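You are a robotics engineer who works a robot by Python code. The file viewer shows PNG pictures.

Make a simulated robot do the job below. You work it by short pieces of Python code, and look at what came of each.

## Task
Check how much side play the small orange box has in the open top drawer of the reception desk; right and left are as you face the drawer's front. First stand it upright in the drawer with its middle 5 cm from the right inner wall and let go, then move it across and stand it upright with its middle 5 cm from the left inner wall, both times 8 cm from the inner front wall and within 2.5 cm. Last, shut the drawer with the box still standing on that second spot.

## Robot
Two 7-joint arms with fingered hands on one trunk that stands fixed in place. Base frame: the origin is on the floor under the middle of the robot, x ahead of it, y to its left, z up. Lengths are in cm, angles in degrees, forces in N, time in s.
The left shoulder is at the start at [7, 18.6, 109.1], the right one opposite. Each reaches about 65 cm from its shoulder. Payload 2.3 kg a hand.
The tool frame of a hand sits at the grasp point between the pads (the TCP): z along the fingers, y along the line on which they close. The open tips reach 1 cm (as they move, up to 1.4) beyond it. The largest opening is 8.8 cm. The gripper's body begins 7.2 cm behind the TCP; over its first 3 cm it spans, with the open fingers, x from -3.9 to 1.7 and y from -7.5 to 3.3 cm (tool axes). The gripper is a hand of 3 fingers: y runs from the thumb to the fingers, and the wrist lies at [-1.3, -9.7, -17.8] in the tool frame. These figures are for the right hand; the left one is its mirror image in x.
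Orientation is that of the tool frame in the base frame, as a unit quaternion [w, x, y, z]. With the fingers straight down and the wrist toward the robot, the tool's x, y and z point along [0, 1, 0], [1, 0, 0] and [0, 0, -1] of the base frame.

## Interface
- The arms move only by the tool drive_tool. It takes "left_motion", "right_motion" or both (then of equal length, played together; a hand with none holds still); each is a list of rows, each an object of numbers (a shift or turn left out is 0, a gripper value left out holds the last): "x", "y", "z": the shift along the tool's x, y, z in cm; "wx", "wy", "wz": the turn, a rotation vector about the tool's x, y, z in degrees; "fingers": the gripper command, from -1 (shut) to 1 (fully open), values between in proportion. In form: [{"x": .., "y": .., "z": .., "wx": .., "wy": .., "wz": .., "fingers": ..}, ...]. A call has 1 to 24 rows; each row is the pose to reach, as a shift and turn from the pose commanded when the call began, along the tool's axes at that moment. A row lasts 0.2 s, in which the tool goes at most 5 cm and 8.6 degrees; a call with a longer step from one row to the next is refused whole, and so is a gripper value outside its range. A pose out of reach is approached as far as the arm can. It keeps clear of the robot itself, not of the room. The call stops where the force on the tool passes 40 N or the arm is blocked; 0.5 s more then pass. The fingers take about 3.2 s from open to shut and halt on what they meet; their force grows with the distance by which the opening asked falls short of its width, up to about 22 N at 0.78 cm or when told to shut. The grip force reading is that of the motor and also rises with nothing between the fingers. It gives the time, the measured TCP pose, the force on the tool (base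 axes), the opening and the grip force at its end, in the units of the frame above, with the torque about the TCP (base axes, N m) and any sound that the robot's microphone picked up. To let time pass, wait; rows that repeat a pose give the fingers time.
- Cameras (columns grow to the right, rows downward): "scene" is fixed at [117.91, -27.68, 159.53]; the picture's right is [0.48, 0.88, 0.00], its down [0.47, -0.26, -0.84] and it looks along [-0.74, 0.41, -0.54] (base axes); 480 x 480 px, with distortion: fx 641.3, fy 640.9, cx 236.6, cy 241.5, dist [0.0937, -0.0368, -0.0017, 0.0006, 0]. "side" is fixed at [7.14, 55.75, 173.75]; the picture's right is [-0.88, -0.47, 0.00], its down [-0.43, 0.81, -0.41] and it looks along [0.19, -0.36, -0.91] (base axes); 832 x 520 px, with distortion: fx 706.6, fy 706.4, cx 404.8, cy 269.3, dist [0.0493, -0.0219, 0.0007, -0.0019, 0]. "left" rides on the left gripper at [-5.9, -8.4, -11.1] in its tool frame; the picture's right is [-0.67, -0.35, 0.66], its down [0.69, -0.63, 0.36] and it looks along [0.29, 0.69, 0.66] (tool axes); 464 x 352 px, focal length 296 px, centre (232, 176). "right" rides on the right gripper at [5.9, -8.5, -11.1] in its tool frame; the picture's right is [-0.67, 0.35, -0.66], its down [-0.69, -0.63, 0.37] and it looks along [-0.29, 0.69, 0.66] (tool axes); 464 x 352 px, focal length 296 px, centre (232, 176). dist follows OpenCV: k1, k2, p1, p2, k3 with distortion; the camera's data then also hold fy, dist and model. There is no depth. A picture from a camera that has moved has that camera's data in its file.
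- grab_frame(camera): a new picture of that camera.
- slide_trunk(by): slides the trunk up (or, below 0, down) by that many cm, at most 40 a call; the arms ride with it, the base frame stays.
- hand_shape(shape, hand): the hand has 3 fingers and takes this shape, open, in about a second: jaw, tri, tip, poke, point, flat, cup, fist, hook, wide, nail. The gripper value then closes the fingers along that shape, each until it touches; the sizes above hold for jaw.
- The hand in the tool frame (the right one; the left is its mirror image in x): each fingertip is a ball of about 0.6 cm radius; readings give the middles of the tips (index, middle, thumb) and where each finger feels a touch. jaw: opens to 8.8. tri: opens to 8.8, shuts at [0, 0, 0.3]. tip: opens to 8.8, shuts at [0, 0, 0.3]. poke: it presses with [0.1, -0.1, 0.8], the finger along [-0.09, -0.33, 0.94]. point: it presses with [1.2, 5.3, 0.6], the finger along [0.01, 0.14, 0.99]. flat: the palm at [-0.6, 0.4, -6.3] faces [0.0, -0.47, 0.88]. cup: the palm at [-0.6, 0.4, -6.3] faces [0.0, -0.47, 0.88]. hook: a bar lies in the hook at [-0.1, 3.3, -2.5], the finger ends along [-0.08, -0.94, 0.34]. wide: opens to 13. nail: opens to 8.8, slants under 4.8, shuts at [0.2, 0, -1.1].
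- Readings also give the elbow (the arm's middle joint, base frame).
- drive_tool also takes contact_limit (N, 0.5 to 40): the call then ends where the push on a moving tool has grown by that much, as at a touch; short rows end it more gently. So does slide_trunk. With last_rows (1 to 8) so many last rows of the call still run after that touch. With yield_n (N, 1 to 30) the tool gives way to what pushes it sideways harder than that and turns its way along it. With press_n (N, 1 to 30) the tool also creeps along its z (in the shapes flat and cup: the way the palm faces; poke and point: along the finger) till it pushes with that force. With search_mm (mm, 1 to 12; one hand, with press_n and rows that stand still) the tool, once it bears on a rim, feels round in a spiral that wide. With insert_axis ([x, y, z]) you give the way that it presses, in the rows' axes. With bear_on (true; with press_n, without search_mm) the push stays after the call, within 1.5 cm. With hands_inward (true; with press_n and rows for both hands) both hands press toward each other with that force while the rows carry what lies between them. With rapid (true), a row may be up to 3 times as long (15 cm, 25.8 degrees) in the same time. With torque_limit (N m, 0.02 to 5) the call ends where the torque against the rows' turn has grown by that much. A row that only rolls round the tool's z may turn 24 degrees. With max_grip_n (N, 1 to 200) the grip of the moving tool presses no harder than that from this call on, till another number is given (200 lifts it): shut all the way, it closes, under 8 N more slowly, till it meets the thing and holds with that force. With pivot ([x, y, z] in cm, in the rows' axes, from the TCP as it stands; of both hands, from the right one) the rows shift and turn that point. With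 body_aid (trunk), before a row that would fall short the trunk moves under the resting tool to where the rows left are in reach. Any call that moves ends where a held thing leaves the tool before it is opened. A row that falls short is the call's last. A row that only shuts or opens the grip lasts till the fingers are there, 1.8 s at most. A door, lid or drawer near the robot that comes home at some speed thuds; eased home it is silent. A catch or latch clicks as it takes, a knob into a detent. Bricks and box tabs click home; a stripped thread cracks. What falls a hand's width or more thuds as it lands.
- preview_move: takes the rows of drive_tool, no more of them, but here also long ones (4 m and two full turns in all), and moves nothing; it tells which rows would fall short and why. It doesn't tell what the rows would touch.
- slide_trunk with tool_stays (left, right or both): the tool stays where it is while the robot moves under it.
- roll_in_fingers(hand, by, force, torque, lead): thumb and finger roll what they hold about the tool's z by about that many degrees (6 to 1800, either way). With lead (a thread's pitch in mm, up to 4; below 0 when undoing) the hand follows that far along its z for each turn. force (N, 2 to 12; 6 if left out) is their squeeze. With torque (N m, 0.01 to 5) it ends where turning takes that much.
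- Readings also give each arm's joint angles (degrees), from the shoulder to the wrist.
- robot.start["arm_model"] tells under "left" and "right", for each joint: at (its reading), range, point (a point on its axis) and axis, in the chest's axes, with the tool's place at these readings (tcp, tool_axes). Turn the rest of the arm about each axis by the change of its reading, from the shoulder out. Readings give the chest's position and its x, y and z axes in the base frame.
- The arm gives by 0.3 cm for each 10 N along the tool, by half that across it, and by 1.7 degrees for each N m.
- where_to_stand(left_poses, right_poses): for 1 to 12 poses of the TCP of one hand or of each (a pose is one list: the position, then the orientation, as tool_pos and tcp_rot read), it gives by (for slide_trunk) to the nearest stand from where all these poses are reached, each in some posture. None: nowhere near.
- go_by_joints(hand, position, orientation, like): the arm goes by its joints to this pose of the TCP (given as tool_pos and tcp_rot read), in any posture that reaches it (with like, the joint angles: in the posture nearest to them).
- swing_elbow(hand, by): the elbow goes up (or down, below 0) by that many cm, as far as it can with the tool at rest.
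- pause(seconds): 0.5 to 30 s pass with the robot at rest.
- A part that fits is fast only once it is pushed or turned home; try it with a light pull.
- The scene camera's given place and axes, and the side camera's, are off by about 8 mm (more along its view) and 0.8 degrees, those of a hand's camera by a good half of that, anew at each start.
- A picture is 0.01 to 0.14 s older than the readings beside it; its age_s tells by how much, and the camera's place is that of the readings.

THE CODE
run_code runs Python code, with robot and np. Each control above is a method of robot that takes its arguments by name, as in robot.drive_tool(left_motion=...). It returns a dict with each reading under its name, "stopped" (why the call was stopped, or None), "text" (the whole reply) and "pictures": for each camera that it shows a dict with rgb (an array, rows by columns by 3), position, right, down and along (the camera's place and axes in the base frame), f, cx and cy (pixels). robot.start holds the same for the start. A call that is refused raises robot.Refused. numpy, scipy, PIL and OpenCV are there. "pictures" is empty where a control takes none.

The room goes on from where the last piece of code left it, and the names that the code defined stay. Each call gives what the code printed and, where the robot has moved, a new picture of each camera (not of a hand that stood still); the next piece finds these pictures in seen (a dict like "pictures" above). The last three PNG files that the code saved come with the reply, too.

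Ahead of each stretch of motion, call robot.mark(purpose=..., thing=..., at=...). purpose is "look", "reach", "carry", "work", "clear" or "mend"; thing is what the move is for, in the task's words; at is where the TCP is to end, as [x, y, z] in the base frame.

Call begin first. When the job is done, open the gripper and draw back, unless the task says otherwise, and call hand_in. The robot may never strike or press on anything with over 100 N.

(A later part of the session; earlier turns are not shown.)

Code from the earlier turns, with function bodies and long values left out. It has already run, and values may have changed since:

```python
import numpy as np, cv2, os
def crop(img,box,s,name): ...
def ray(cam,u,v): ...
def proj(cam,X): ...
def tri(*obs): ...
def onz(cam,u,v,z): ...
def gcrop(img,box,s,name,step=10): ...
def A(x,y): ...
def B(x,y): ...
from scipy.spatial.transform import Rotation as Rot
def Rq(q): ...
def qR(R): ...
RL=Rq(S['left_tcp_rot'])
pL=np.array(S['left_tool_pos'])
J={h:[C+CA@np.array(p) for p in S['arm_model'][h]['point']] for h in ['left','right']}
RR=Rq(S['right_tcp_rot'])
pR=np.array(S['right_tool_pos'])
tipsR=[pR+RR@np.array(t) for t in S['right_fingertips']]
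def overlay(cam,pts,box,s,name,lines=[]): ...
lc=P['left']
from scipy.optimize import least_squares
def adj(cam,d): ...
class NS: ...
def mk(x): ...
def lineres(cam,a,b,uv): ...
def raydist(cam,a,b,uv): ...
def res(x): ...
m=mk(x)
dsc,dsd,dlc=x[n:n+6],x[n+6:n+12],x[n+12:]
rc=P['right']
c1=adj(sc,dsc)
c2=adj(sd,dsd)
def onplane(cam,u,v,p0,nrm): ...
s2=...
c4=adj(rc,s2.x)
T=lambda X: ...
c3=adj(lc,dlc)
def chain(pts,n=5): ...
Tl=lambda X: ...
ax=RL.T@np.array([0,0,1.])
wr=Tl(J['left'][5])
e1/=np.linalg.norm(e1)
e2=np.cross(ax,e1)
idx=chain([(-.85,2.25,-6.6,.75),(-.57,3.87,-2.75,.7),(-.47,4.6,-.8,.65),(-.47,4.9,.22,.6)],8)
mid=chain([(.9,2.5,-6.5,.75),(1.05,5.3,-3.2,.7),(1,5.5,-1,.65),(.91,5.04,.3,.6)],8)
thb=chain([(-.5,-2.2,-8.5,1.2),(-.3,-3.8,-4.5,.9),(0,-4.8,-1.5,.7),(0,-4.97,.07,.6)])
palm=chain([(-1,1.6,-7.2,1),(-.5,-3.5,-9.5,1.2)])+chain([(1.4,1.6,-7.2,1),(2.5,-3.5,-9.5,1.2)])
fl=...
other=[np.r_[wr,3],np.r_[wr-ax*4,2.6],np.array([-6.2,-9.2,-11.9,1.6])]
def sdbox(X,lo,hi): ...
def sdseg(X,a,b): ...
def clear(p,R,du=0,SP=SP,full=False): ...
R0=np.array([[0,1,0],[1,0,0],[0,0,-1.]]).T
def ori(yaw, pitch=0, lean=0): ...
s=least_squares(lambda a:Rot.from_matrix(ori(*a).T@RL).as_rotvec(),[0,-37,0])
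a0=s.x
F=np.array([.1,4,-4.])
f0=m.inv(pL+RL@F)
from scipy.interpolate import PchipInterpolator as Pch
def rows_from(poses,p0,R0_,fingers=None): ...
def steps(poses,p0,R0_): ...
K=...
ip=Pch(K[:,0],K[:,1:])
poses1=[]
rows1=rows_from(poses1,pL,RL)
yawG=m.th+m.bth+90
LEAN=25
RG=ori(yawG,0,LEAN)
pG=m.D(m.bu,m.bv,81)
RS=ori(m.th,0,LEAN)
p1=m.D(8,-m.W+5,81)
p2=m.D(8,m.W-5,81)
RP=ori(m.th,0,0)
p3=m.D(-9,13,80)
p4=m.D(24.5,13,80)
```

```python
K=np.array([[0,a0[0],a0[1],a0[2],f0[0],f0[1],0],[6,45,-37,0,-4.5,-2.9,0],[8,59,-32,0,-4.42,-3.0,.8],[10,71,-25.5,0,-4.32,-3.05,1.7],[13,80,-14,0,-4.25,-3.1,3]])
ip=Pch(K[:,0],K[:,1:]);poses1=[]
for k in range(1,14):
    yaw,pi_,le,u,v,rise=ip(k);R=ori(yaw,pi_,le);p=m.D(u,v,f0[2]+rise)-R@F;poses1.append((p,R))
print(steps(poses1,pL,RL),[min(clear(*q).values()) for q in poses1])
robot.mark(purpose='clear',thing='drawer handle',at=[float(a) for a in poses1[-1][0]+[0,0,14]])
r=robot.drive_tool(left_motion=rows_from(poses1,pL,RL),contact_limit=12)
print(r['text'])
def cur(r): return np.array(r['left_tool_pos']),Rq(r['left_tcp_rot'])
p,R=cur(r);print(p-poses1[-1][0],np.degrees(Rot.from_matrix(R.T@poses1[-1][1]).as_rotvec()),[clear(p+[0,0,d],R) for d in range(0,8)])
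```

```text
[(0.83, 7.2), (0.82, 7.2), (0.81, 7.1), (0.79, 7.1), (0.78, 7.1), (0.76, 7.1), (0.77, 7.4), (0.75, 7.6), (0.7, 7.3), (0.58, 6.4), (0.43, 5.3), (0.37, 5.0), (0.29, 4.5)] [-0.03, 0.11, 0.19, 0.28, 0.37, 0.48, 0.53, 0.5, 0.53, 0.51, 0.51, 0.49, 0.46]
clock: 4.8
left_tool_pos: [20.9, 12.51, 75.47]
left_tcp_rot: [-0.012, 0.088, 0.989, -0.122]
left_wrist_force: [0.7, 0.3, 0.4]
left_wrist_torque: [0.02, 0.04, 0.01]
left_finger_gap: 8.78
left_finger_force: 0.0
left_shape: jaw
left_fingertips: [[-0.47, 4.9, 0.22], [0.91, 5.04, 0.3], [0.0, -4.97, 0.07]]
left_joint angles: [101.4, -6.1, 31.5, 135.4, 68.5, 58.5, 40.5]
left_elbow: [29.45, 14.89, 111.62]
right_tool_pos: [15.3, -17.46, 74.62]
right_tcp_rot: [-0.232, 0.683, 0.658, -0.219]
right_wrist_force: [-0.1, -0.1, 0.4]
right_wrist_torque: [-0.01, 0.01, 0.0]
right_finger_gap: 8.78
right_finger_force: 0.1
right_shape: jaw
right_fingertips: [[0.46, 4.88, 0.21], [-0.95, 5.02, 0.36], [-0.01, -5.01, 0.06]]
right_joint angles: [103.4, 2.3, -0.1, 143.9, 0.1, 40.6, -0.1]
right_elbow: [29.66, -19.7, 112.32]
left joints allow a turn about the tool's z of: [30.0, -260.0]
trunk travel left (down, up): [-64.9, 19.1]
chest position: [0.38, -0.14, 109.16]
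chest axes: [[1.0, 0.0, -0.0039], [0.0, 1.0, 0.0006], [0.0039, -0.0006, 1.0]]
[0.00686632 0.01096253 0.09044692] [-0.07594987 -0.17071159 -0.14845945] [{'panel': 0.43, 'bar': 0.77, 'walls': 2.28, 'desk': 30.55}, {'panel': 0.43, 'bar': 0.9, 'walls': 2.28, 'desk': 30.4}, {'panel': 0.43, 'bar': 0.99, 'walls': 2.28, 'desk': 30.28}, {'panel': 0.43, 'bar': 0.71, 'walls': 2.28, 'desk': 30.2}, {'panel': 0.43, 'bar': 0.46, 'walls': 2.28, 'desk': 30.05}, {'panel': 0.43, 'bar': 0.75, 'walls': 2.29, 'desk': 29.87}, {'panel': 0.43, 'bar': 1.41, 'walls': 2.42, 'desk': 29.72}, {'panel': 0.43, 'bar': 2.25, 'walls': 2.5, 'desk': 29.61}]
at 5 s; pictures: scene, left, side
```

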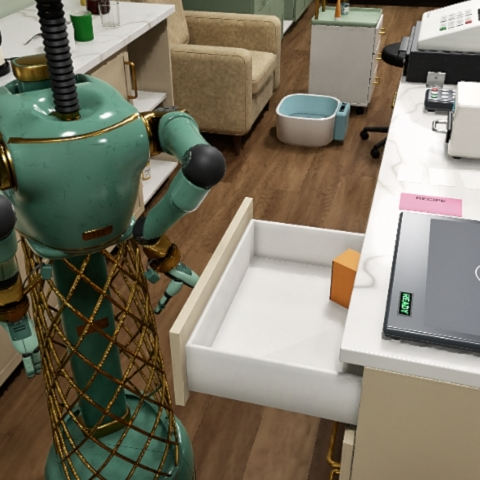

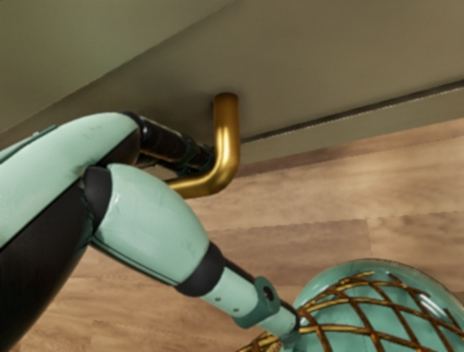

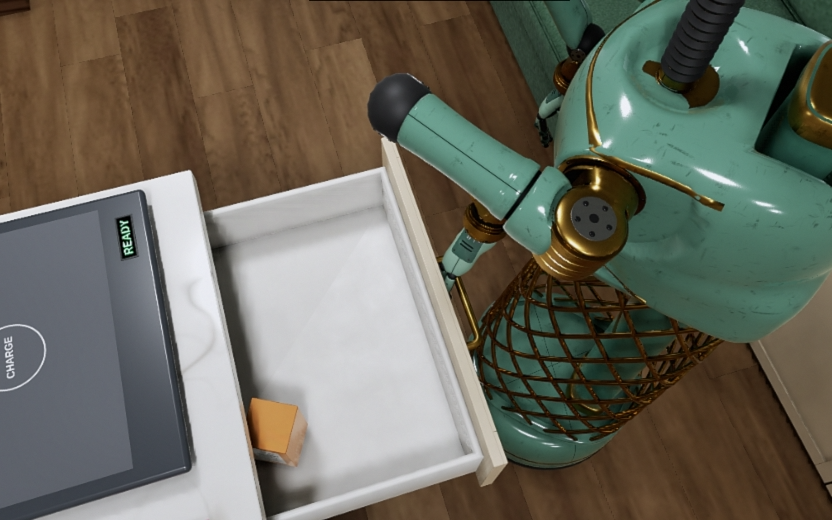

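```python
pics1=dict(seen)
r=robot.slide_trunk(by=14.5,contact_limit=10)
print(r['text']);p,R=cur(r);print(clear(p,R))
```

```text
clock: 14.3
left_tool_pos: [20.77, 12.63, 89.9]
left_tcp_rot: [-0.012, 0.088, 0.989, -0.122]
left_wrist_force: [-0.1, 0.3, -1.1]
left_wrist_torque: [-0.03, 0.0, 0.01]
left_finger_gap: 8.78
left_finger_force: 0.1
left_shape: jaw
left_fingertips: [[-0.47, 4.9, 0.22], [0.91, 5.04, 0.3], [0.0, -4.97, 0.07]]
left_joint angles: [101.0, -6.2, 31.4, 135.3, 68.2, 58.7, 40.8]
left_elbow: [29.65, 14.78, 126.07]
right_tool_pos: [15.26, -17.44, 88.95]
right_tcp_rot: [-0.232, 0.683, 0.658, -0.218]
right_wrist_force: [-1.0, -0.3, 0.9]
right_wrist_torque: [0.03, -0.01, 0.02]
right_finger_gap: 8.78
right_finger_force: 0.0
right_shape: jaw
right_fingertips: [[0.46, 4.88, 0.21], [-0.95, 5.02, 0.36], [-0.01, -5.01, 0.06]]
right_joint angles: [103.1, 2.3, 0.1, 143.8, 0.4, 40.8, -0.2]
right_elbow: [29.64, -19.72, 126.61]
trunk travel left (down, up): [-79.4, 4.6]
chest position: [0.42, -0.11, 123.63]
chest axes: [[1.0, 0.0, -0.0039], [0.0, 1.0, 0.0005], [0.0039, -0.0005, 1.0]]
{'panel': 1.67, 'bar': 9.38, 'walls': 6.57, 'desk': 29.52}
at 14 s; pictures: scene, right, left, side
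```

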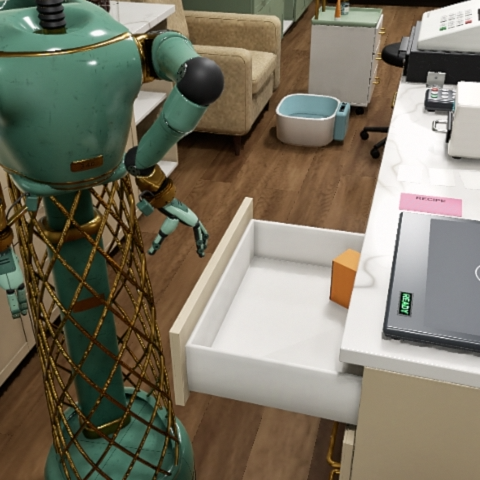

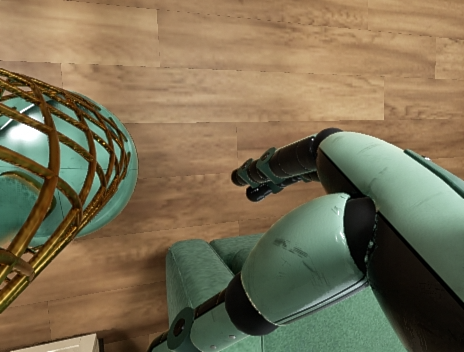

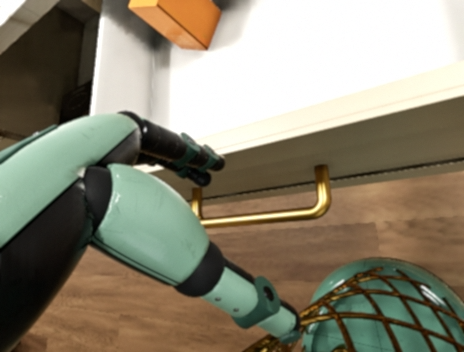

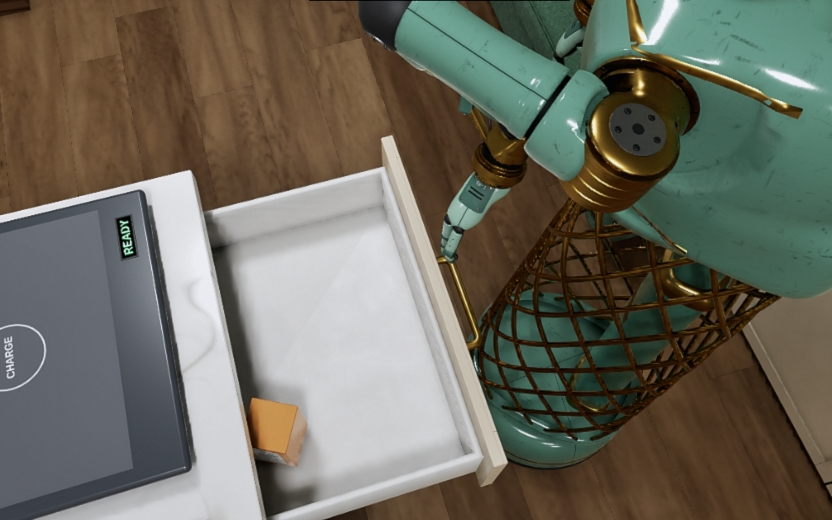

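```python
pics2=dict(seen)
def boxlines(lo,hi,f):
    import itertools
    c=list(itertools.product(*zip(lo,hi)));L=[]
    for i,a in enumerate(c):
        for b in c[i+1:]:
            if sum(x!=y for x,y in zip(a,b))==1: L.append((f(*a),f(*b)))
    return L
def modellines(du=0):
    return boxlines((-m.t-m.tp+du,-m.Wp,m.zpb),(-m.t+du,m.Wp,m.zpt),m.D)+boxlines((du,-m.W,m.zf),(30,m.W,m.zt),m.D)+boxlines((m.ud,m.vd,m.zdb),(60,60,m.zd),m.D)
overlay(adj(seen['left'],dlc),[m.D(-m.t-m.tp,s*m.Lh,m.zh) for s in (1,-1)],(0,0,464,352),2,'a.png',modellines()+boxlines((-1,-1,m.zf),(1,1,m.bz),m.Bx))
def ang(R,g=(60,0,0)): return least_squares(lambda a:Rot.from_matrix(ori(*a).T@R).as_rotvec(),g).x
def state(r): p,R=cur(r);return np.r_[m.inv(p),ang(R)]
def path(keys):
    t=[k[0] for k in keys];Y=np.array([k[1] for k in keys],float)
    ip=Pch([t[0]-1]+t+[t[-1]+1],np.vstack([Y[0],Y,Y[-1]]))
    return [(m.D(*ip(k)[:3]),ori(*ip(k)[3:])) for k in range(1,t[-1]+1)]
s0=state(r);print(s0)
A_=np.array([np.cos(np.radians(m.bth)),np.sin(np.radians(m.bth))])
pre=np.r_[np.array([m.bu,m.bv])-5*A_,86.2,yawG,0,LEAN]
poses2=path([(0,s0),(6,[5,4.5,90.5,93,-4,12]),(13,pre)])
print(steps(poses2,p,R));print([clear(*q) for q in poses2])
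print(robot.preview_move(left_motion=rows_from(poses2,p,R))['text'])
print(robot.preview_move(left_motion=rows_from([poses2[-1],(pG,RG),(m.D(16,8,82.5),RG),(p1,RS),(p2,RS),(p2+[0,0,9],RS),(m.D(-9,13,89),RP),(p3,RP),(p4,RP)],p,R))['text'])
```

```text
[ -8.15034929  -5.79609778  89.9         79.81456531 -14.0761597
  -0.12960198]
[(0.88, 1.1), (2.3, 2.9), (3.23, 4.1), (3.66, 4.7), (3.6, 4.6), (3.04, 3.8), (2.88, 3.4), (3.27, 3.8), (3.37, 3.9), (3.17, 3.6), (2.66, 3.0), (1.83, 2.1), (0.68, 0.8)]
[{'panel': 1.47, 'bar': 9.59, 'walls': 6.4, 'desk': 28.93}, {'panel': 1.49, 'bar': 10.29, 'walls': 6.21, 'desk': 27.28}, {'panel': 1.97, 'bar': 11.25, 'walls': 6.35, 'desk': 24.83}, {'panel': 3.87, 'bar': 11.69, 'walls': 7.16, 'desk': 22.06}, {'panel': 3.63, 'bar': 12.79, 'walls': 8.2, 'desk': 19.33}, {'panel': 4.29, 'bar': 13.72, 'walls': 8.28, 'desk': 16.99}, {'panel': 5.81, 'bar': 13.91, 'walls': 8.81, 'desk': 14.71}, {'panel': 8.05, 'bar': 14.58, 'walls': 9.93, 'desk': 12.13}, {'panel': 10.68, 'bar': 15.82, 'walls': 9.3, 'desk': 9.49}, {'panel': 11.56, 'bar': 17.45, 'walls': 7.49, 'desk': 7.03}, {'panel': 12.2, 'bar': 19.09, 'walls': 5.96, 'desk': 4.99}, {'panel': 12.77, 'bar': 19.89, 'walls': 4.9, 'desk': 3.67}, {'panel': 12.99, 'bar': 20.04, 'walls': 4.5, 'desk': 3.22}]
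every row is in reach
left fingertips at the last pose, as now bent (base frame): [[26.2, 50.7, 86.3], [25.0, 50.4, 85.7], [28.7, 41.1, 86.2]]
every row is in reach
left fingertips at the last pose, as now bent (base frame): [[34.5, 52.0, 79.9], [33.5, 53.1, 79.8], [27.1, 45.4, 80.0]]
at 14 s; pictures: scene, side, a.png
```

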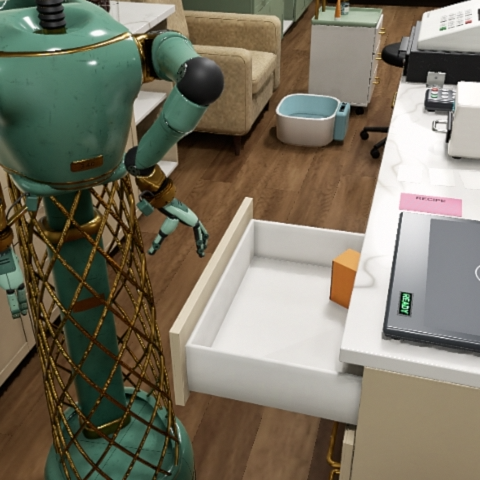

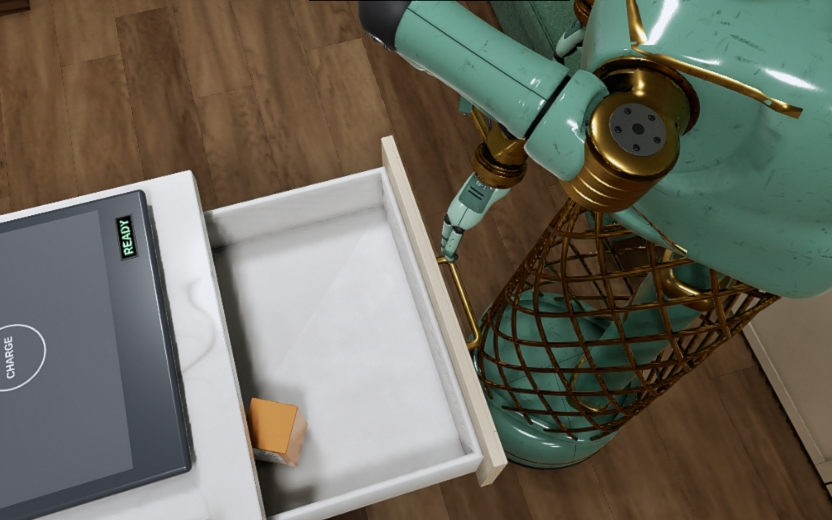

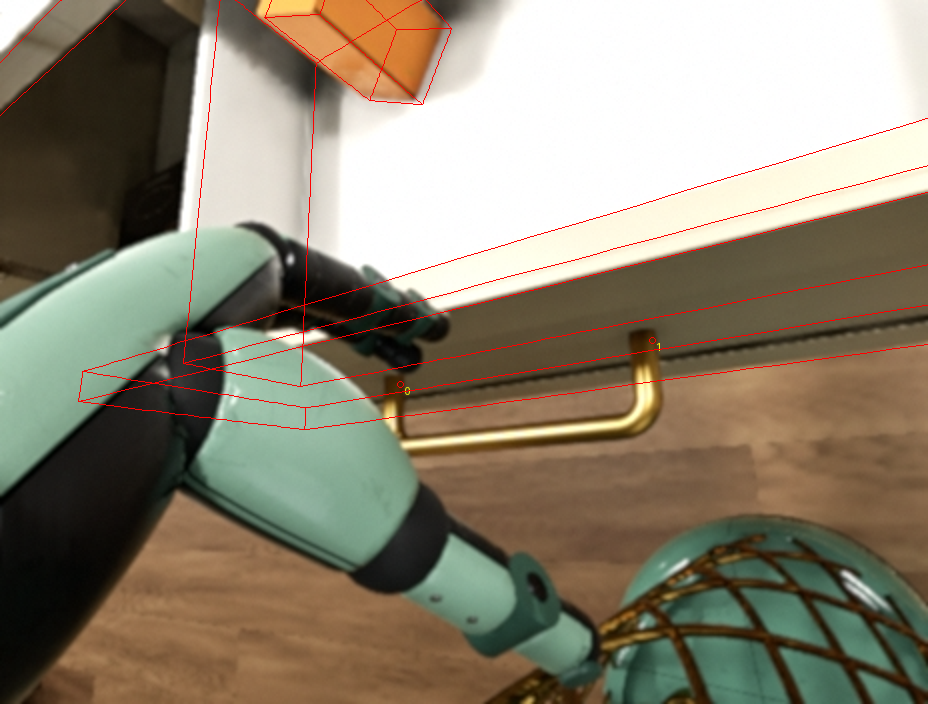

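```python
poses2=path([(0,s0),(6,[5,4.5,90.8,93,-4,12]),(13,pre)])
robot.mark(purpose='reach',thing='small orange box',at=[float(a) for a in pG])
r=robot.drive_tool(left_motion=rows_from(poses2,p,R))
print(r['text']);p,R=cur(r);print(state(r),clear(p,R))
pics3=r['pictures'];print(pics3.keys())
gcrop(pics3['left']['rgb'],(130,0,400,220),4,'a.png')
```

```text
clock: 18.0
left_tool_pos: [27.21, 45.88, 86.21]
left_tcp_rot: [0.213, -0.146, 0.966, 0.033]
left_wrist_force: [0.4, 1.0, 0.1]
left_wrist_torque: [0.03, 0.02, 0.0]
left_finger_gap: 8.78
left_finger_force: 0.0
left_shape: jaw
left_fingertips: [[-0.47, 4.9, 0.22], [0.91, 5.04, 0.3], [0.0, -4.97, 0.07]]
left_joint angles: [94.1, 36.0, -11.9, 105.8, 26.1, 49.1, 58.2]
left_elbow: [25.37, 32.6, 122.99]
right_tool_pos: [15.4, -17.36, 89.1]
right_tcp_rot: [-0.231, 0.683, 0.658, -0.219]
right_wrist_force: [0.5, 0.0, 0.6]
right_wrist_torque: [0.0, 0.0, 0.0]
right_finger_gap: 8.78
right_finger_force: 0.1
right_shape: jaw
right_fingertips: [[0.46, 4.88, 0.21], [-0.95, 5.02, 0.36], [-0.01, -5.01, 0.06]]
right_joint angles: [103.2, 2.5, -0.1, 143.6, 0.0, 40.6, -0.3]
right_elbow: [29.84, -19.68, 126.95]
left joints allow a turn about the tool's z of: [360.0, -40.0]
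trunk travel left (down, up): [-79.4, 4.6]
chest position: [0.51, 0.28, 123.58]
chest axes: [[1.0, 0.0, -0.0039], [0.0, 1.0, -0.0017], [0.0039, 0.0017, 1.0]]
[1.98531170e+01 1.32523136e+01 8.62100000e+01 1.07167409e+02
 9.84360684e-02 2.48826225e+01] {'panel': 12.99, 'bar': 20.04, 'walls': 4.53, 'desk': 3.23}
dict_keys([])
Traceback (most recent call last):
  File "code14", line 7, in <module>
    gcrop(pics3['left']['rgb'],(130,0,400,220),4,'a.png')
          ~~~~~^^^^^^^^
KeyError: 'left'
at 18 s; pictures: scene, left, side
```

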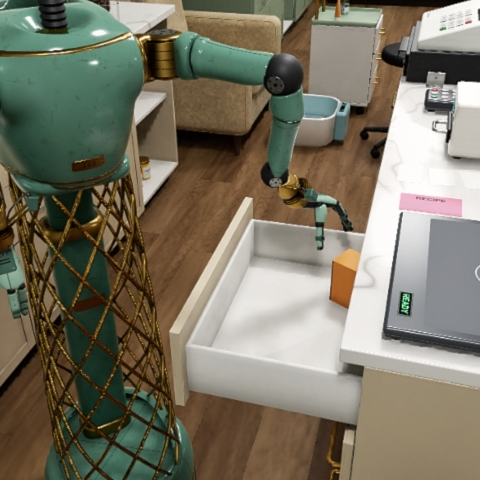

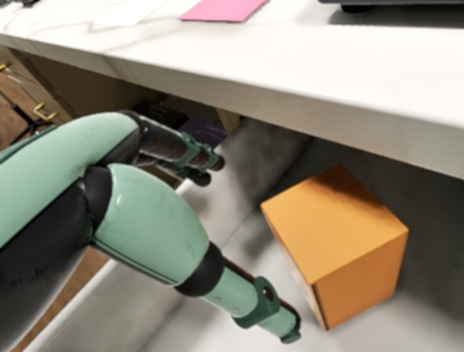

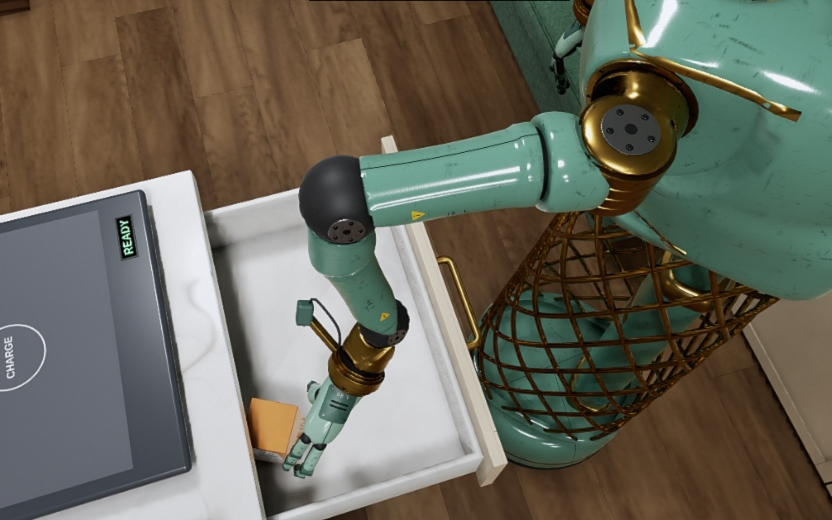

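```python
pics3=dict(seen);r3=r
def camR(c): return np.array([c['right'],c['down'],c['along']]).T
def adjh(cam,d):
    M=camR(cam)@camR(lc).T
    return adj(cam,np.r_[M@d[:3],M@d[3:]])
tips3=[p+R@np.array(t) for t in r['left_fingertips']]
L=modellines()+boxlines((-1,-1,m.zf),(1,1,m.bz),m.Bx)
overlay(adjh(pics3['left'],dlc),tips3,(160,90,464,352),4,'a.png',L)
overlay(adj(pics3['scene'],dsc),tips3,(270,180,380,320),7,'b.png',L)
overlay(adj(pics3['side'],dsd),tips3,(230,360,370,500),7,'c.png',L)
```

```text
at 18 s; pictures: a.png, b.png, c.png
```

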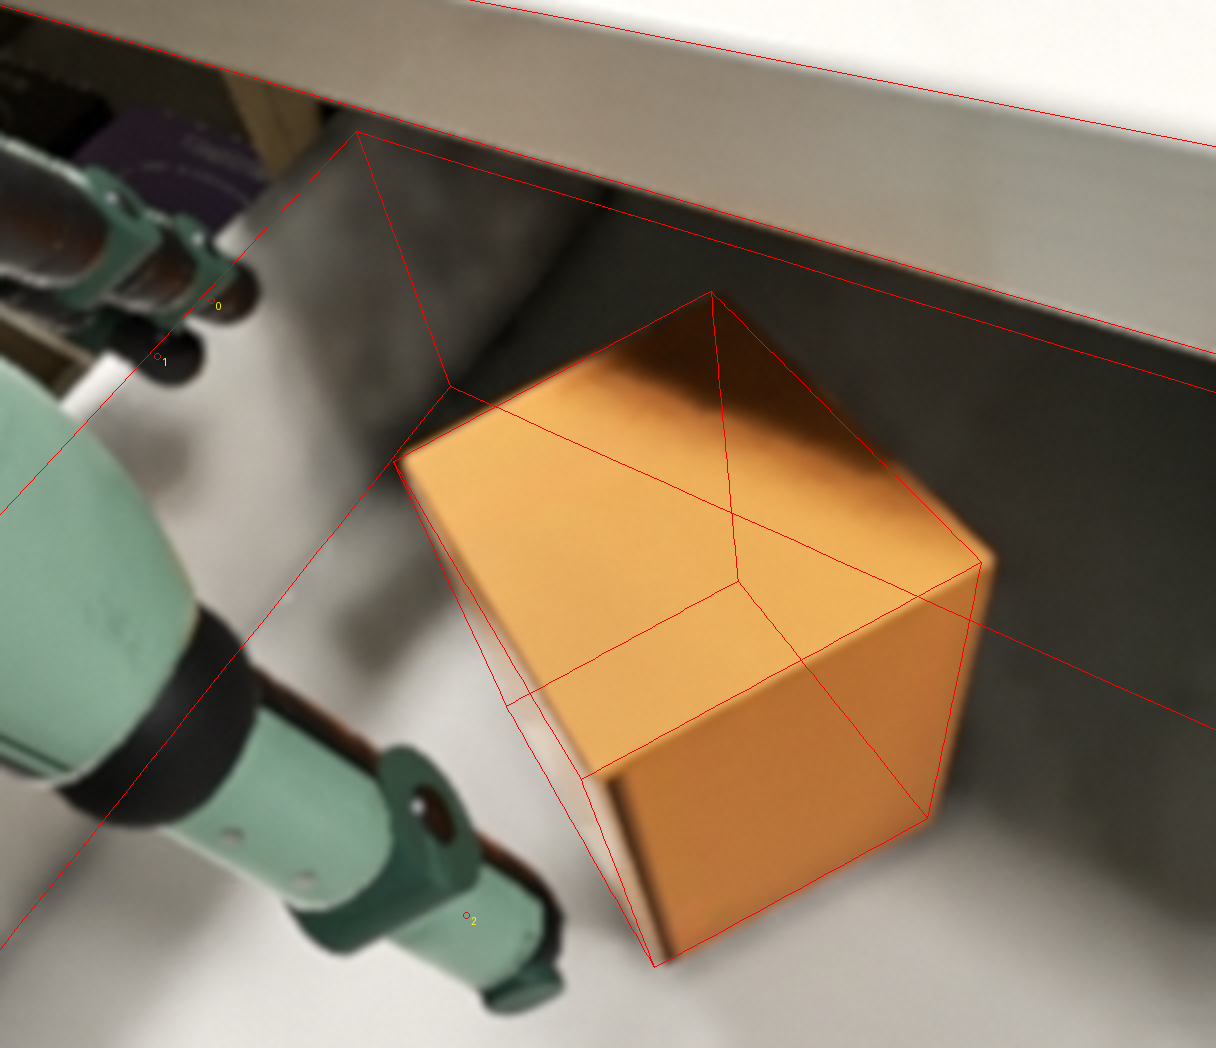

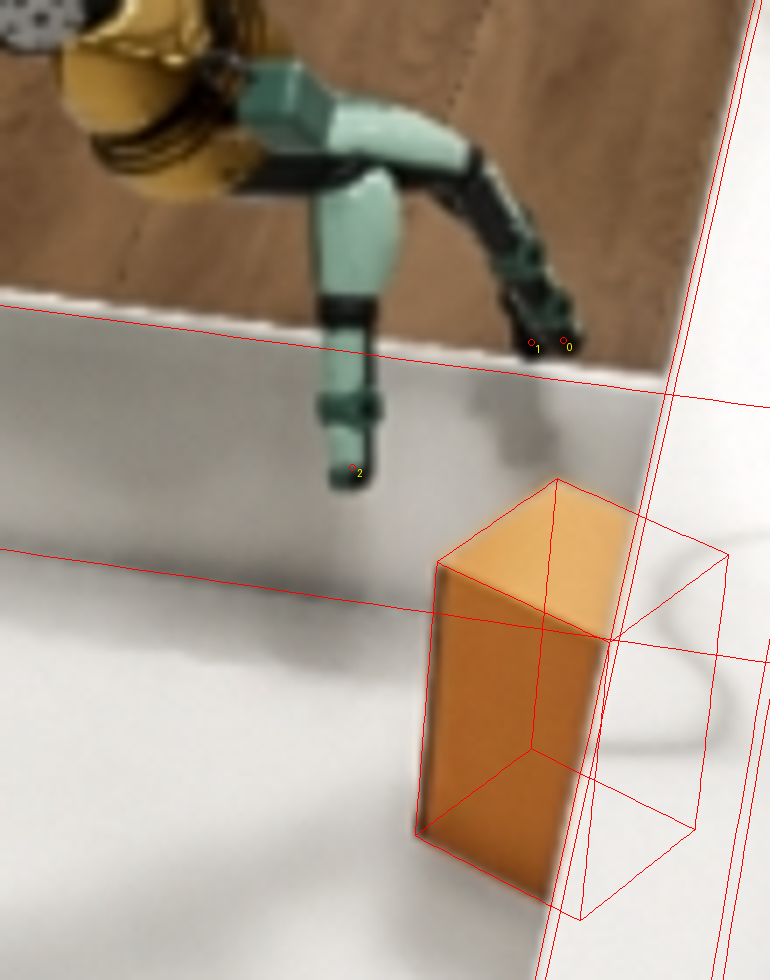

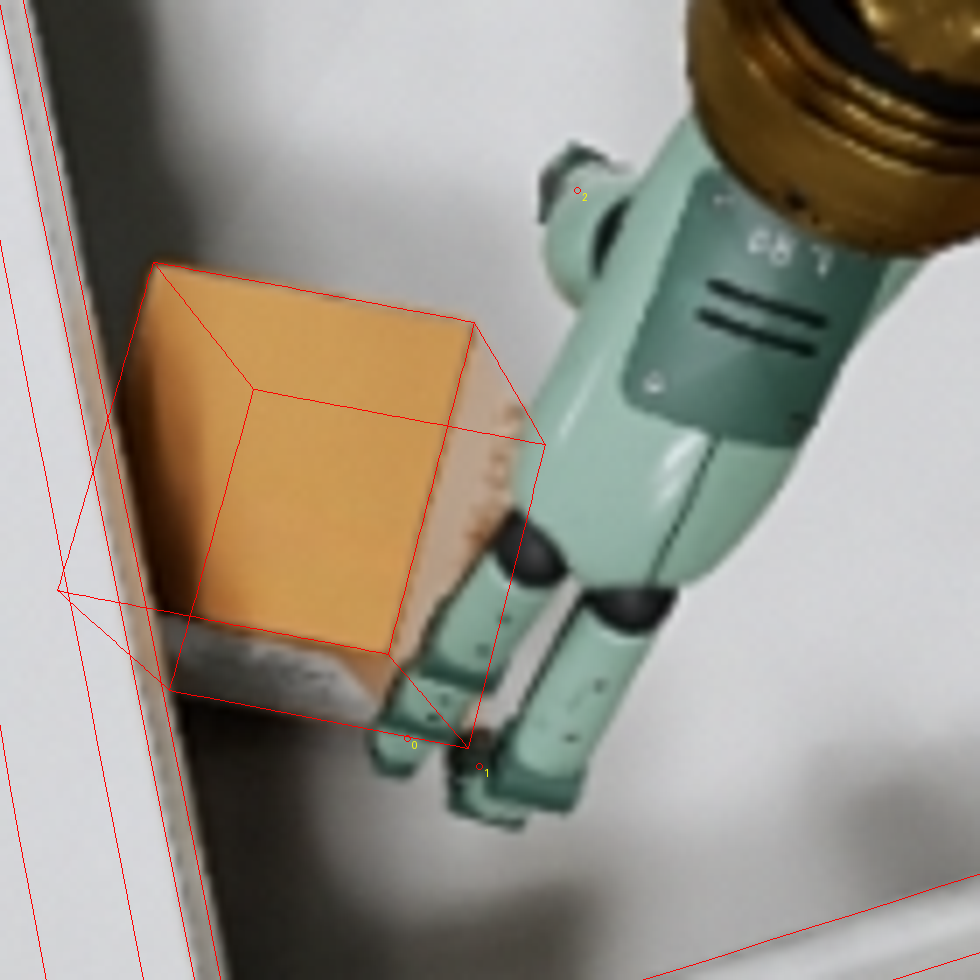

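```python
sG=np.r_[np.array([m.bu,m.bv])-.15*A_,81.0,yawG,0,LEAN]
poses3=path([(0,pre),(6,sG)])
pc,Rc=poses2[-1]
print([clear(*q)['desk'] for q in poses3])
rows=rows_from(poses3+[poses3[-1]],pc,Rc,[None]*6+[-1])
r=robot.drive_tool(left_motion=rows,max_grip_n=10)
pc,Rc=poses3[-1]
print(r['text']);print(state(r))
```

```text
[3.05, 2.77, 2.42, 2.09, 1.84, 1.74]
clock: 22.1
left_tool_pos: [31.72, 47.41, 80.95]
left_tcp_rot: [0.213, -0.146, 0.966, 0.032]
left_wrist_force: [0.1, -1.1, 0.6]
left_wrist_torque: [-0.02, -0.01, -0.01]
left_finger_gap: 5.64
left_finger_force: 10.2
left_shape: jaw
left_fingertips: [[-0.45, 3.45, 0.31], [0.88, 3.5, 0.29], [0.03, -3.39, 0.31]]
left_touch: [[-0.52, 3.15, 0.32], [0.89, 3.11, 0.26], [-0.04, -2.97, 0.33]]
left_joint angles: [78.3, 30.5, -5.9, 78.9, 39.5, 35.0, 50.1]
left_elbow: [25.86, 30.48, 117.34]
right_tool_pos: [15.41, -17.36, 89.1]
right_tcp_rot: [-0.231, 0.683, 0.658, -0.219]
right_wrist_force: [-0.1, 0.1, -0.2]
right_wrist_torque: [0.01, 0.0, 0.0]
right_finger_gap: 8.78
right_finger_force: 0.0
right_shape: jaw
right_fingertips: [[0.46, 4.88, 0.21], [-0.95, 5.02, 0.36], [-0.01, -5.01, 0.06]]
right_joint angles: [103.1, 2.5, -0.1, 143.7, 0.1, 40.7, -0.3]
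right_elbow: [29.84, -19.68, 126.95]
left joints allow a turn about the tool's z of: [130.0, -20.0]
trunk travel left (down, up): [-79.4, 4.6]
chest position: [0.56, 0.28, 123.58]
chest axes: [[1.0, 0.0, -0.0043], [0.0, 1.0, -0.0017], [0.0043, 0.0017, 1.0]]
[ 2.41308504e+01  1.11589914e+01  8.09500000e+01  1.07194300e+02
 -2.34715578e-02  2.48659231e+01]
at 22 s; pictures: scene, left, side
```

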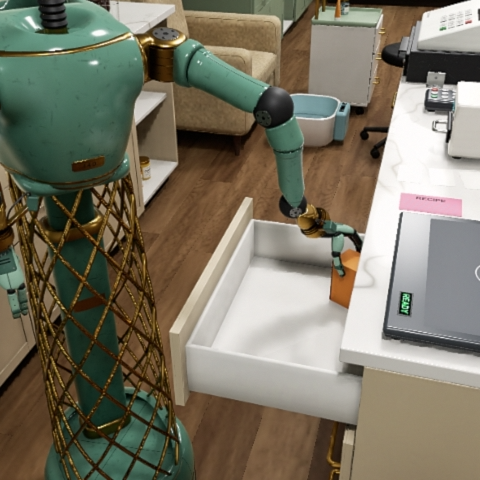

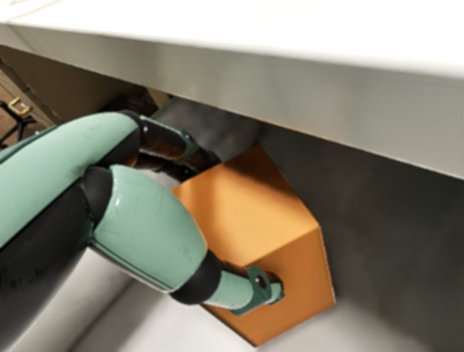

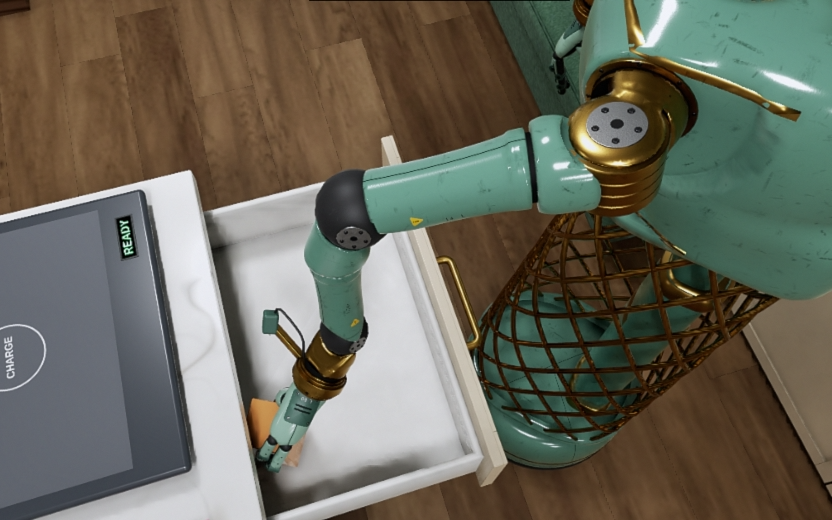

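```python
s1=np.array([8,-m.W+5+.15,81.0,m.th,0,LEAN])
up=lambda s,h:np.array(s)+[0,0,h,0,0,0]
poses4=path([(0,sG),(3,[sG[0]-1.6,sG[1]-.2,82.6,yawG-2,0,LEAN]),(10,[13.5,-2,83.2,75,0,LEAN]),(16,[8.3,s1[1]+1.2,82.7,m.th+2,0,LEAN]),(19,up(s1,1))])
print(steps(poses4,pc,Rc),[min(clear(*q).values()) for q in poses4])
rows=rows_from(poses4,pc,Rc)
pv=robot.preview_move(left_motion=rows)['text'];print(pv)
assert 'every row is in reach' in pv
robot.mark(purpose='carry',thing='small orange box',at=[float(a) for a in m.D(*s1[:3])])
r=robot.drive_tool(left_motion=rows)
pc,Rc=poses4[-1]
print(r['text']);print(state(r))
```

```text
[(0.46, 0.3), (0.96, 0.7), (0.89, 1.0), (1.07, 1.9), (1.77, 3.3), (2.32, 4.4), (2.67, 5.1), (2.82, 5.4), (2.75, 5.3), (2.48, 4.9), (2.55, 5.1), (2.91, 5.8), (2.95, 5.8), (2.69, 5.3), (2.11, 4.1), (1.21, 2.2), (0.66, 1.0), (0.55, 0.7), (0.23, 0.3)] [1.78, 1.93, 2.29, 2.9, 3.72, 4.67, 5.69, 6.72, 7.04, 6.33, 5.77, 5.14, 4.61, 3.9, 3.17, 2.79, 2.6, 2.47, 2.43]
every row is in reach
left fingertips at the last pose, as now bent (base frame): [[42.8, 18.4, 82.0], [41.9, 19.3, 81.4], [37.6, 13.8, 81.8]]
clock: 26.9
left_tool_pos: [39.97, 16.27, 82.04]
left_tcp_rot: [0.199, 0.376, 0.902, -0.081]
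left_wrist_force: [0.0, -0.7, -2.0]
left_wrist_torque: [-0.01, 0.02, 0.05]
left_finger_gap: 5.63
left_finger_force: 9.9
left_shape: jaw
left_fingertips: [[-0.37, 3.52, 0.34], [0.88, 3.5, 0.29], [0.06, -3.46, 0.23]]
left_touch: [[-0.49, 3.16, 0.28], [0.88, 3.06, 0.3], [0.02, -2.97, 0.24]]
left_joint angles: [83.5, -3.9, 3.8, 97.4, 19.2, 58.5, 38.2]
left_elbow: [29.8, 16.78, 118.62]
right_tool_pos: [15.31, -17.39, 89.13]
right_tcp_rot: [-0.232, 0.683, 0.658, -0.218]
right_wrist_force: [-0.2, 0.2, -1.0]
right_wrist_torque: [0.03, -0.03, 0.0]
right_finger_gap: 8.78
right_finger_force: 0.0
right_shape: jaw
right_fingertips: [[0.46, 4.88, 0.21], [-0.95, 5.02, 0.36], [-0.01, -5.01, 0.06]]
right_joint angles: [103.3, 2.4, 0.0, 144.0, 0.2, 40.8, -0.2]
right_elbow: [29.79, -19.44, 126.64]
left joints allow a turn about the tool's z of: [230.0, -360.0]
trunk travel left (down, up): [-79.4, 4.6]
chest position: [0.6, 0.07, 123.71]
chest axes: [[1.0, 0.0, -0.0048], [0.0, 1.0, 0.0], [0.0048, 0.0, 1.0]]
[  8.03555165 -16.74626722  82.04        44.69338594   0.22216729
  24.79854395]
at 27 s; pictures: scene, left, side
```

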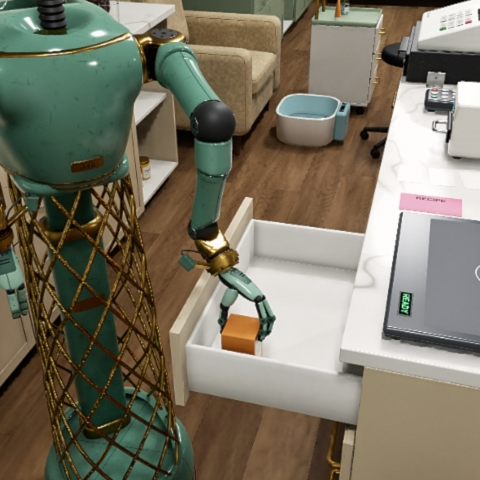

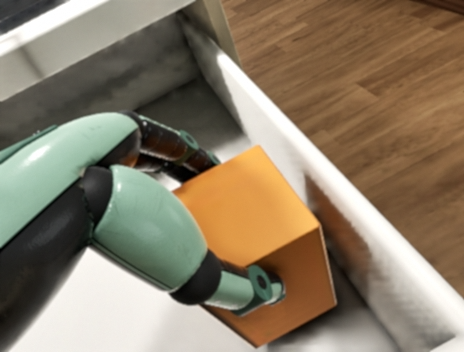

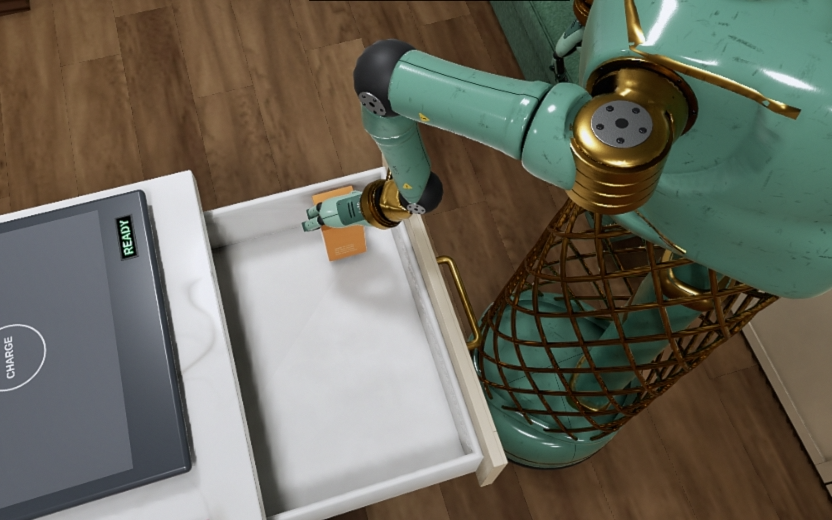

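```python
poses5=[(m.D(*up(s1,h)[:3]),RS) for h in (.65,.35,.1,-.1)]
r=robot.drive_tool(left_motion=rows_from(poses5,pc,Rc),contact_limit=4)
pc,Rc=poses5[-1]
print(r['stopped'],r['left_wrist_force'],r['left_fingertips'],state(r))
def boxat(u,v,th=0,z=0):
    b=np.radians(th)
    f=lambda i,j,zz:m.D(u+3.03*(i*np.cos(b)-j*np.sin(b)),v+3.03*(i*np.sin(b)+j*np.cos(b)),zz+z)
    return boxlines((-1,-1,m.zf),(1,1,m.bz),f)
def grab(c):
    g=robot.grab_frame(camera=c);return g['pictures'][c]
L=modellines()+boxat(8,-m.W+5)
overlay(adj(grab('scene'),dsc),[],(170,280,300,400),7,'b.png',L)
overlay(adj(grab('side'),dsd),[],(280,150,420,290),7,'c.png',L)
```

```text
stopped in row 4 (left hand): the force on the tool changed by as much as was asked; the commanded pose now lies on the row's line, as far along as the tool got [-0.2, 0.0, 0.8] [[-0.5, 3.52, 0.32], [0.88, 3.5, 0.29], [0.06, -3.46, 0.23]] [  7.95060759 -16.71825816  81.01        44.69338594   0.22216729
  24.79854395]
at 29 s; pictures: scene, left, side, b.png, c.png
```

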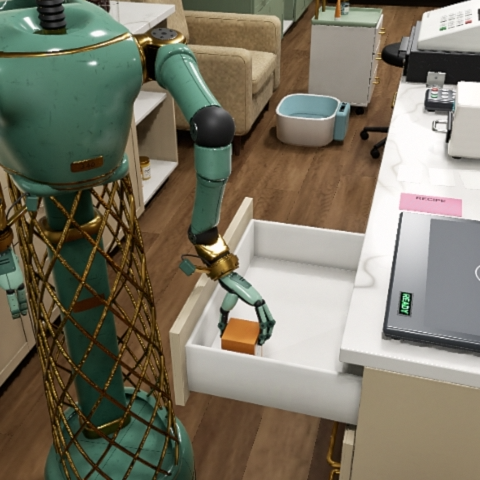

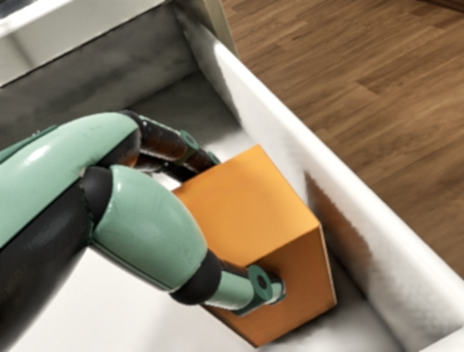

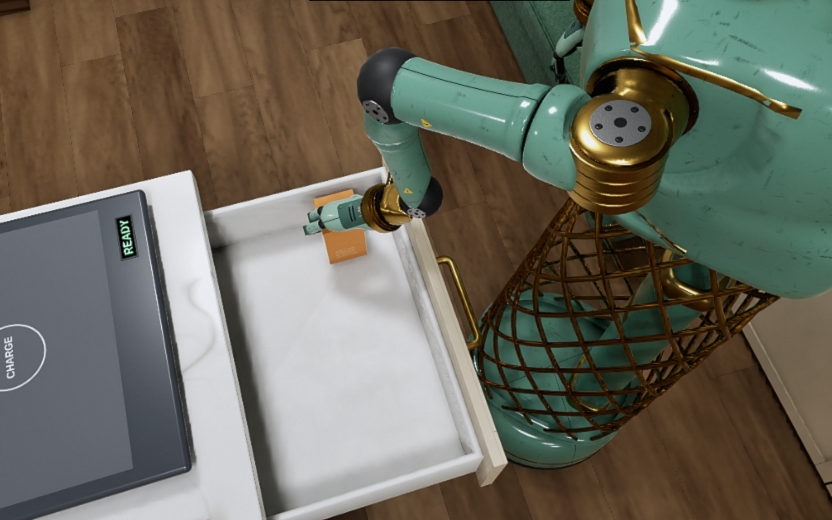

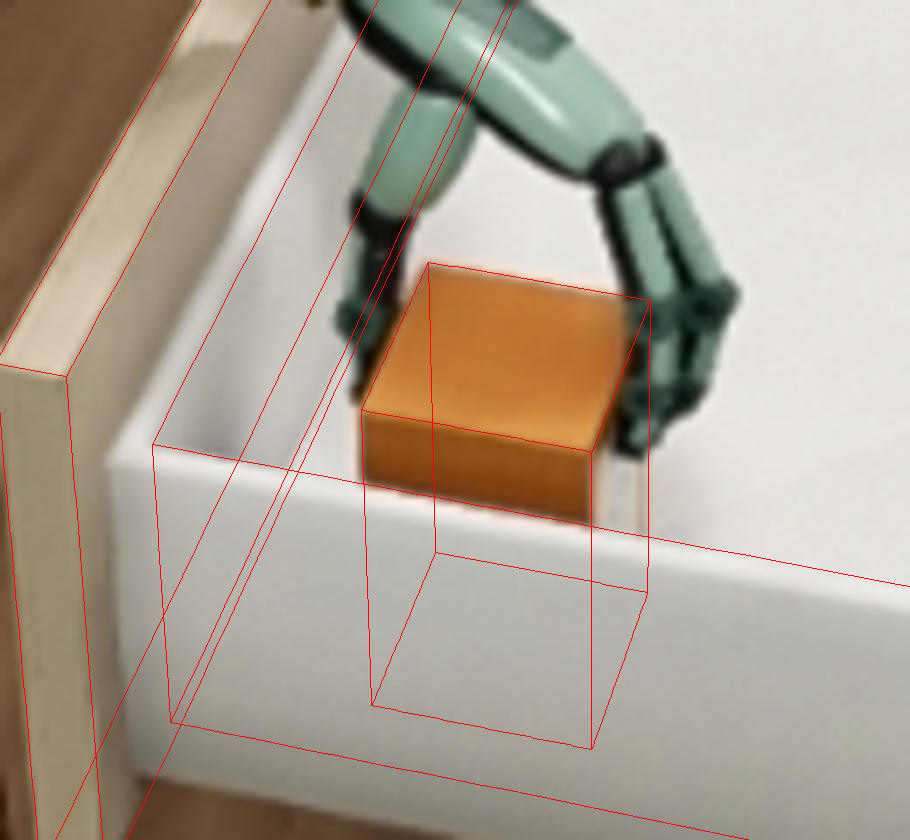

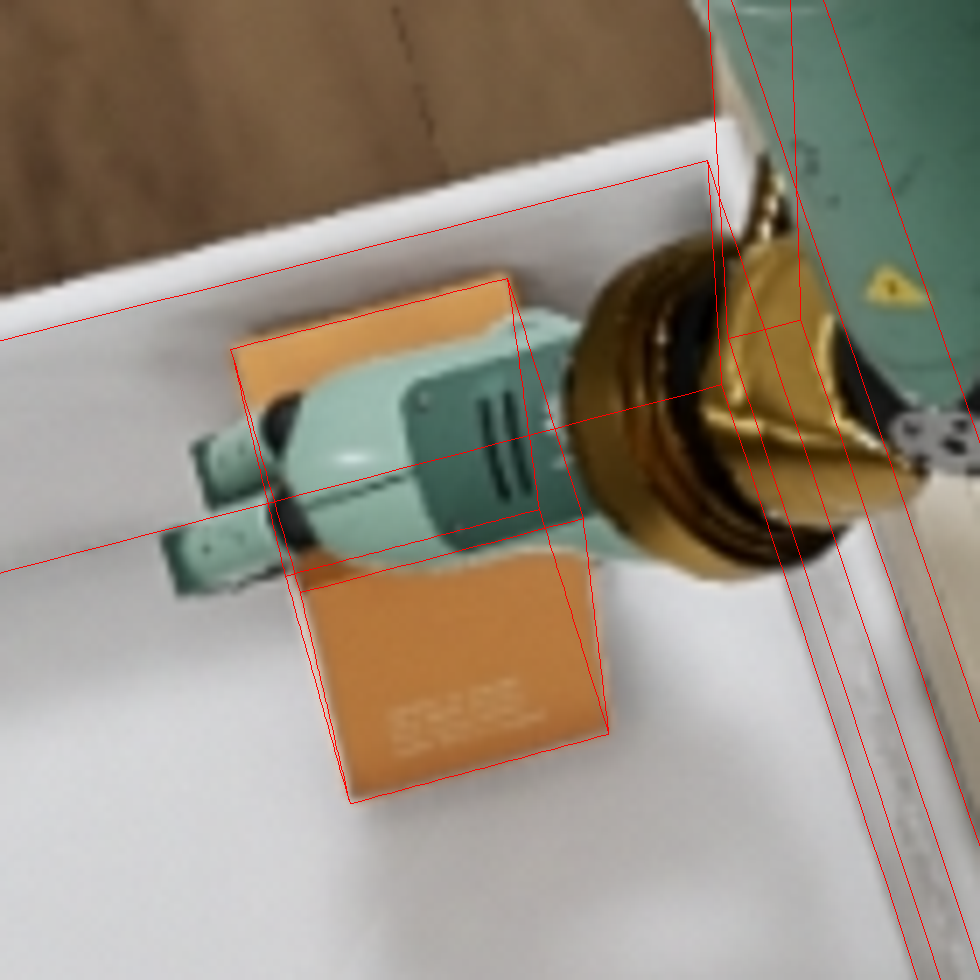

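```python
robot.mark(purpose='clear',thing='small orange box',at=[float(a) for a in m.D(*s1[:3])])
r=robot.drive_tool(left_motion=[{'fingers':1}])
print(r['stopped'],r['clock'],r['left_finger_gap'],r.get('left_touch'))
r=robot.pause(seconds=2)
print(r['text']);print(state(r))
overlay(adj(grab('scene'),dsc),[],(170,280,300,400),7,'b.png',L)
```

```text
None 29.9 8.78 None
clock: 31.9
left_tool_pos: [39.9, 16.25, 80.98]
left_tcp_rot: [0.199, 0.376, 0.902, -0.081]
left_wrist_force: [0.1, -0.4, 0.1]
left_mean force: [0.02, 0.03, -0.02]
left_wrist_torque: [0.02, -0.03, 0.02]
left_finger_gap: 8.78
left_finger_force: 0.0
left_shape: jaw
left_fingertips: [[-0.45, 4.97, 0.18], [0.84, 5.01, 0.32], [-0.04, -5.13, 0.14]]
left_joint angles: [80.9, -3.8, 3.6, 94.1, 19.1, 57.9, 37.9]
left_elbow: [29.14, 17.11, 117.67]
right_tool_pos: [15.3, -17.4, 89.13]
right_tcp_rot: [-0.232, 0.683, 0.658, -0.218]
right_wrist_force: [0.0, 0.0, -0.5]
right_mean force: [0.02, -0.14, -0.03]
right_wrist_torque: [0.02, 0.01, 0.03]
right_finger_gap: 8.78
right_finger_force: 0.0
right_shape: jaw
right_fingertips: [[0.46, 4.88, 0.21], [-0.95, 5.02, 0.36], [-0.01, -5.01, 0.06]]
right_joint angles: [103.3, 2.4, 0.0, 143.9, 0.2, 40.8, -0.2]
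right_elbow: [29.79, -19.44, 126.64]
trunk travel left (down, up): [-79.4, 4.6]
chest position: [0.56, 0.02, 123.66]
chest axes: [[1.0, 0.0, -0.0045], [0.0, 1.0, 0.0001], [0.0045, -0.0001, 1.0]]
[  7.97179776 -16.71111836  80.98        44.69338594   0.22216729
  24.79854395]
at 32 s; pictures: scene, left, side, b.png
```

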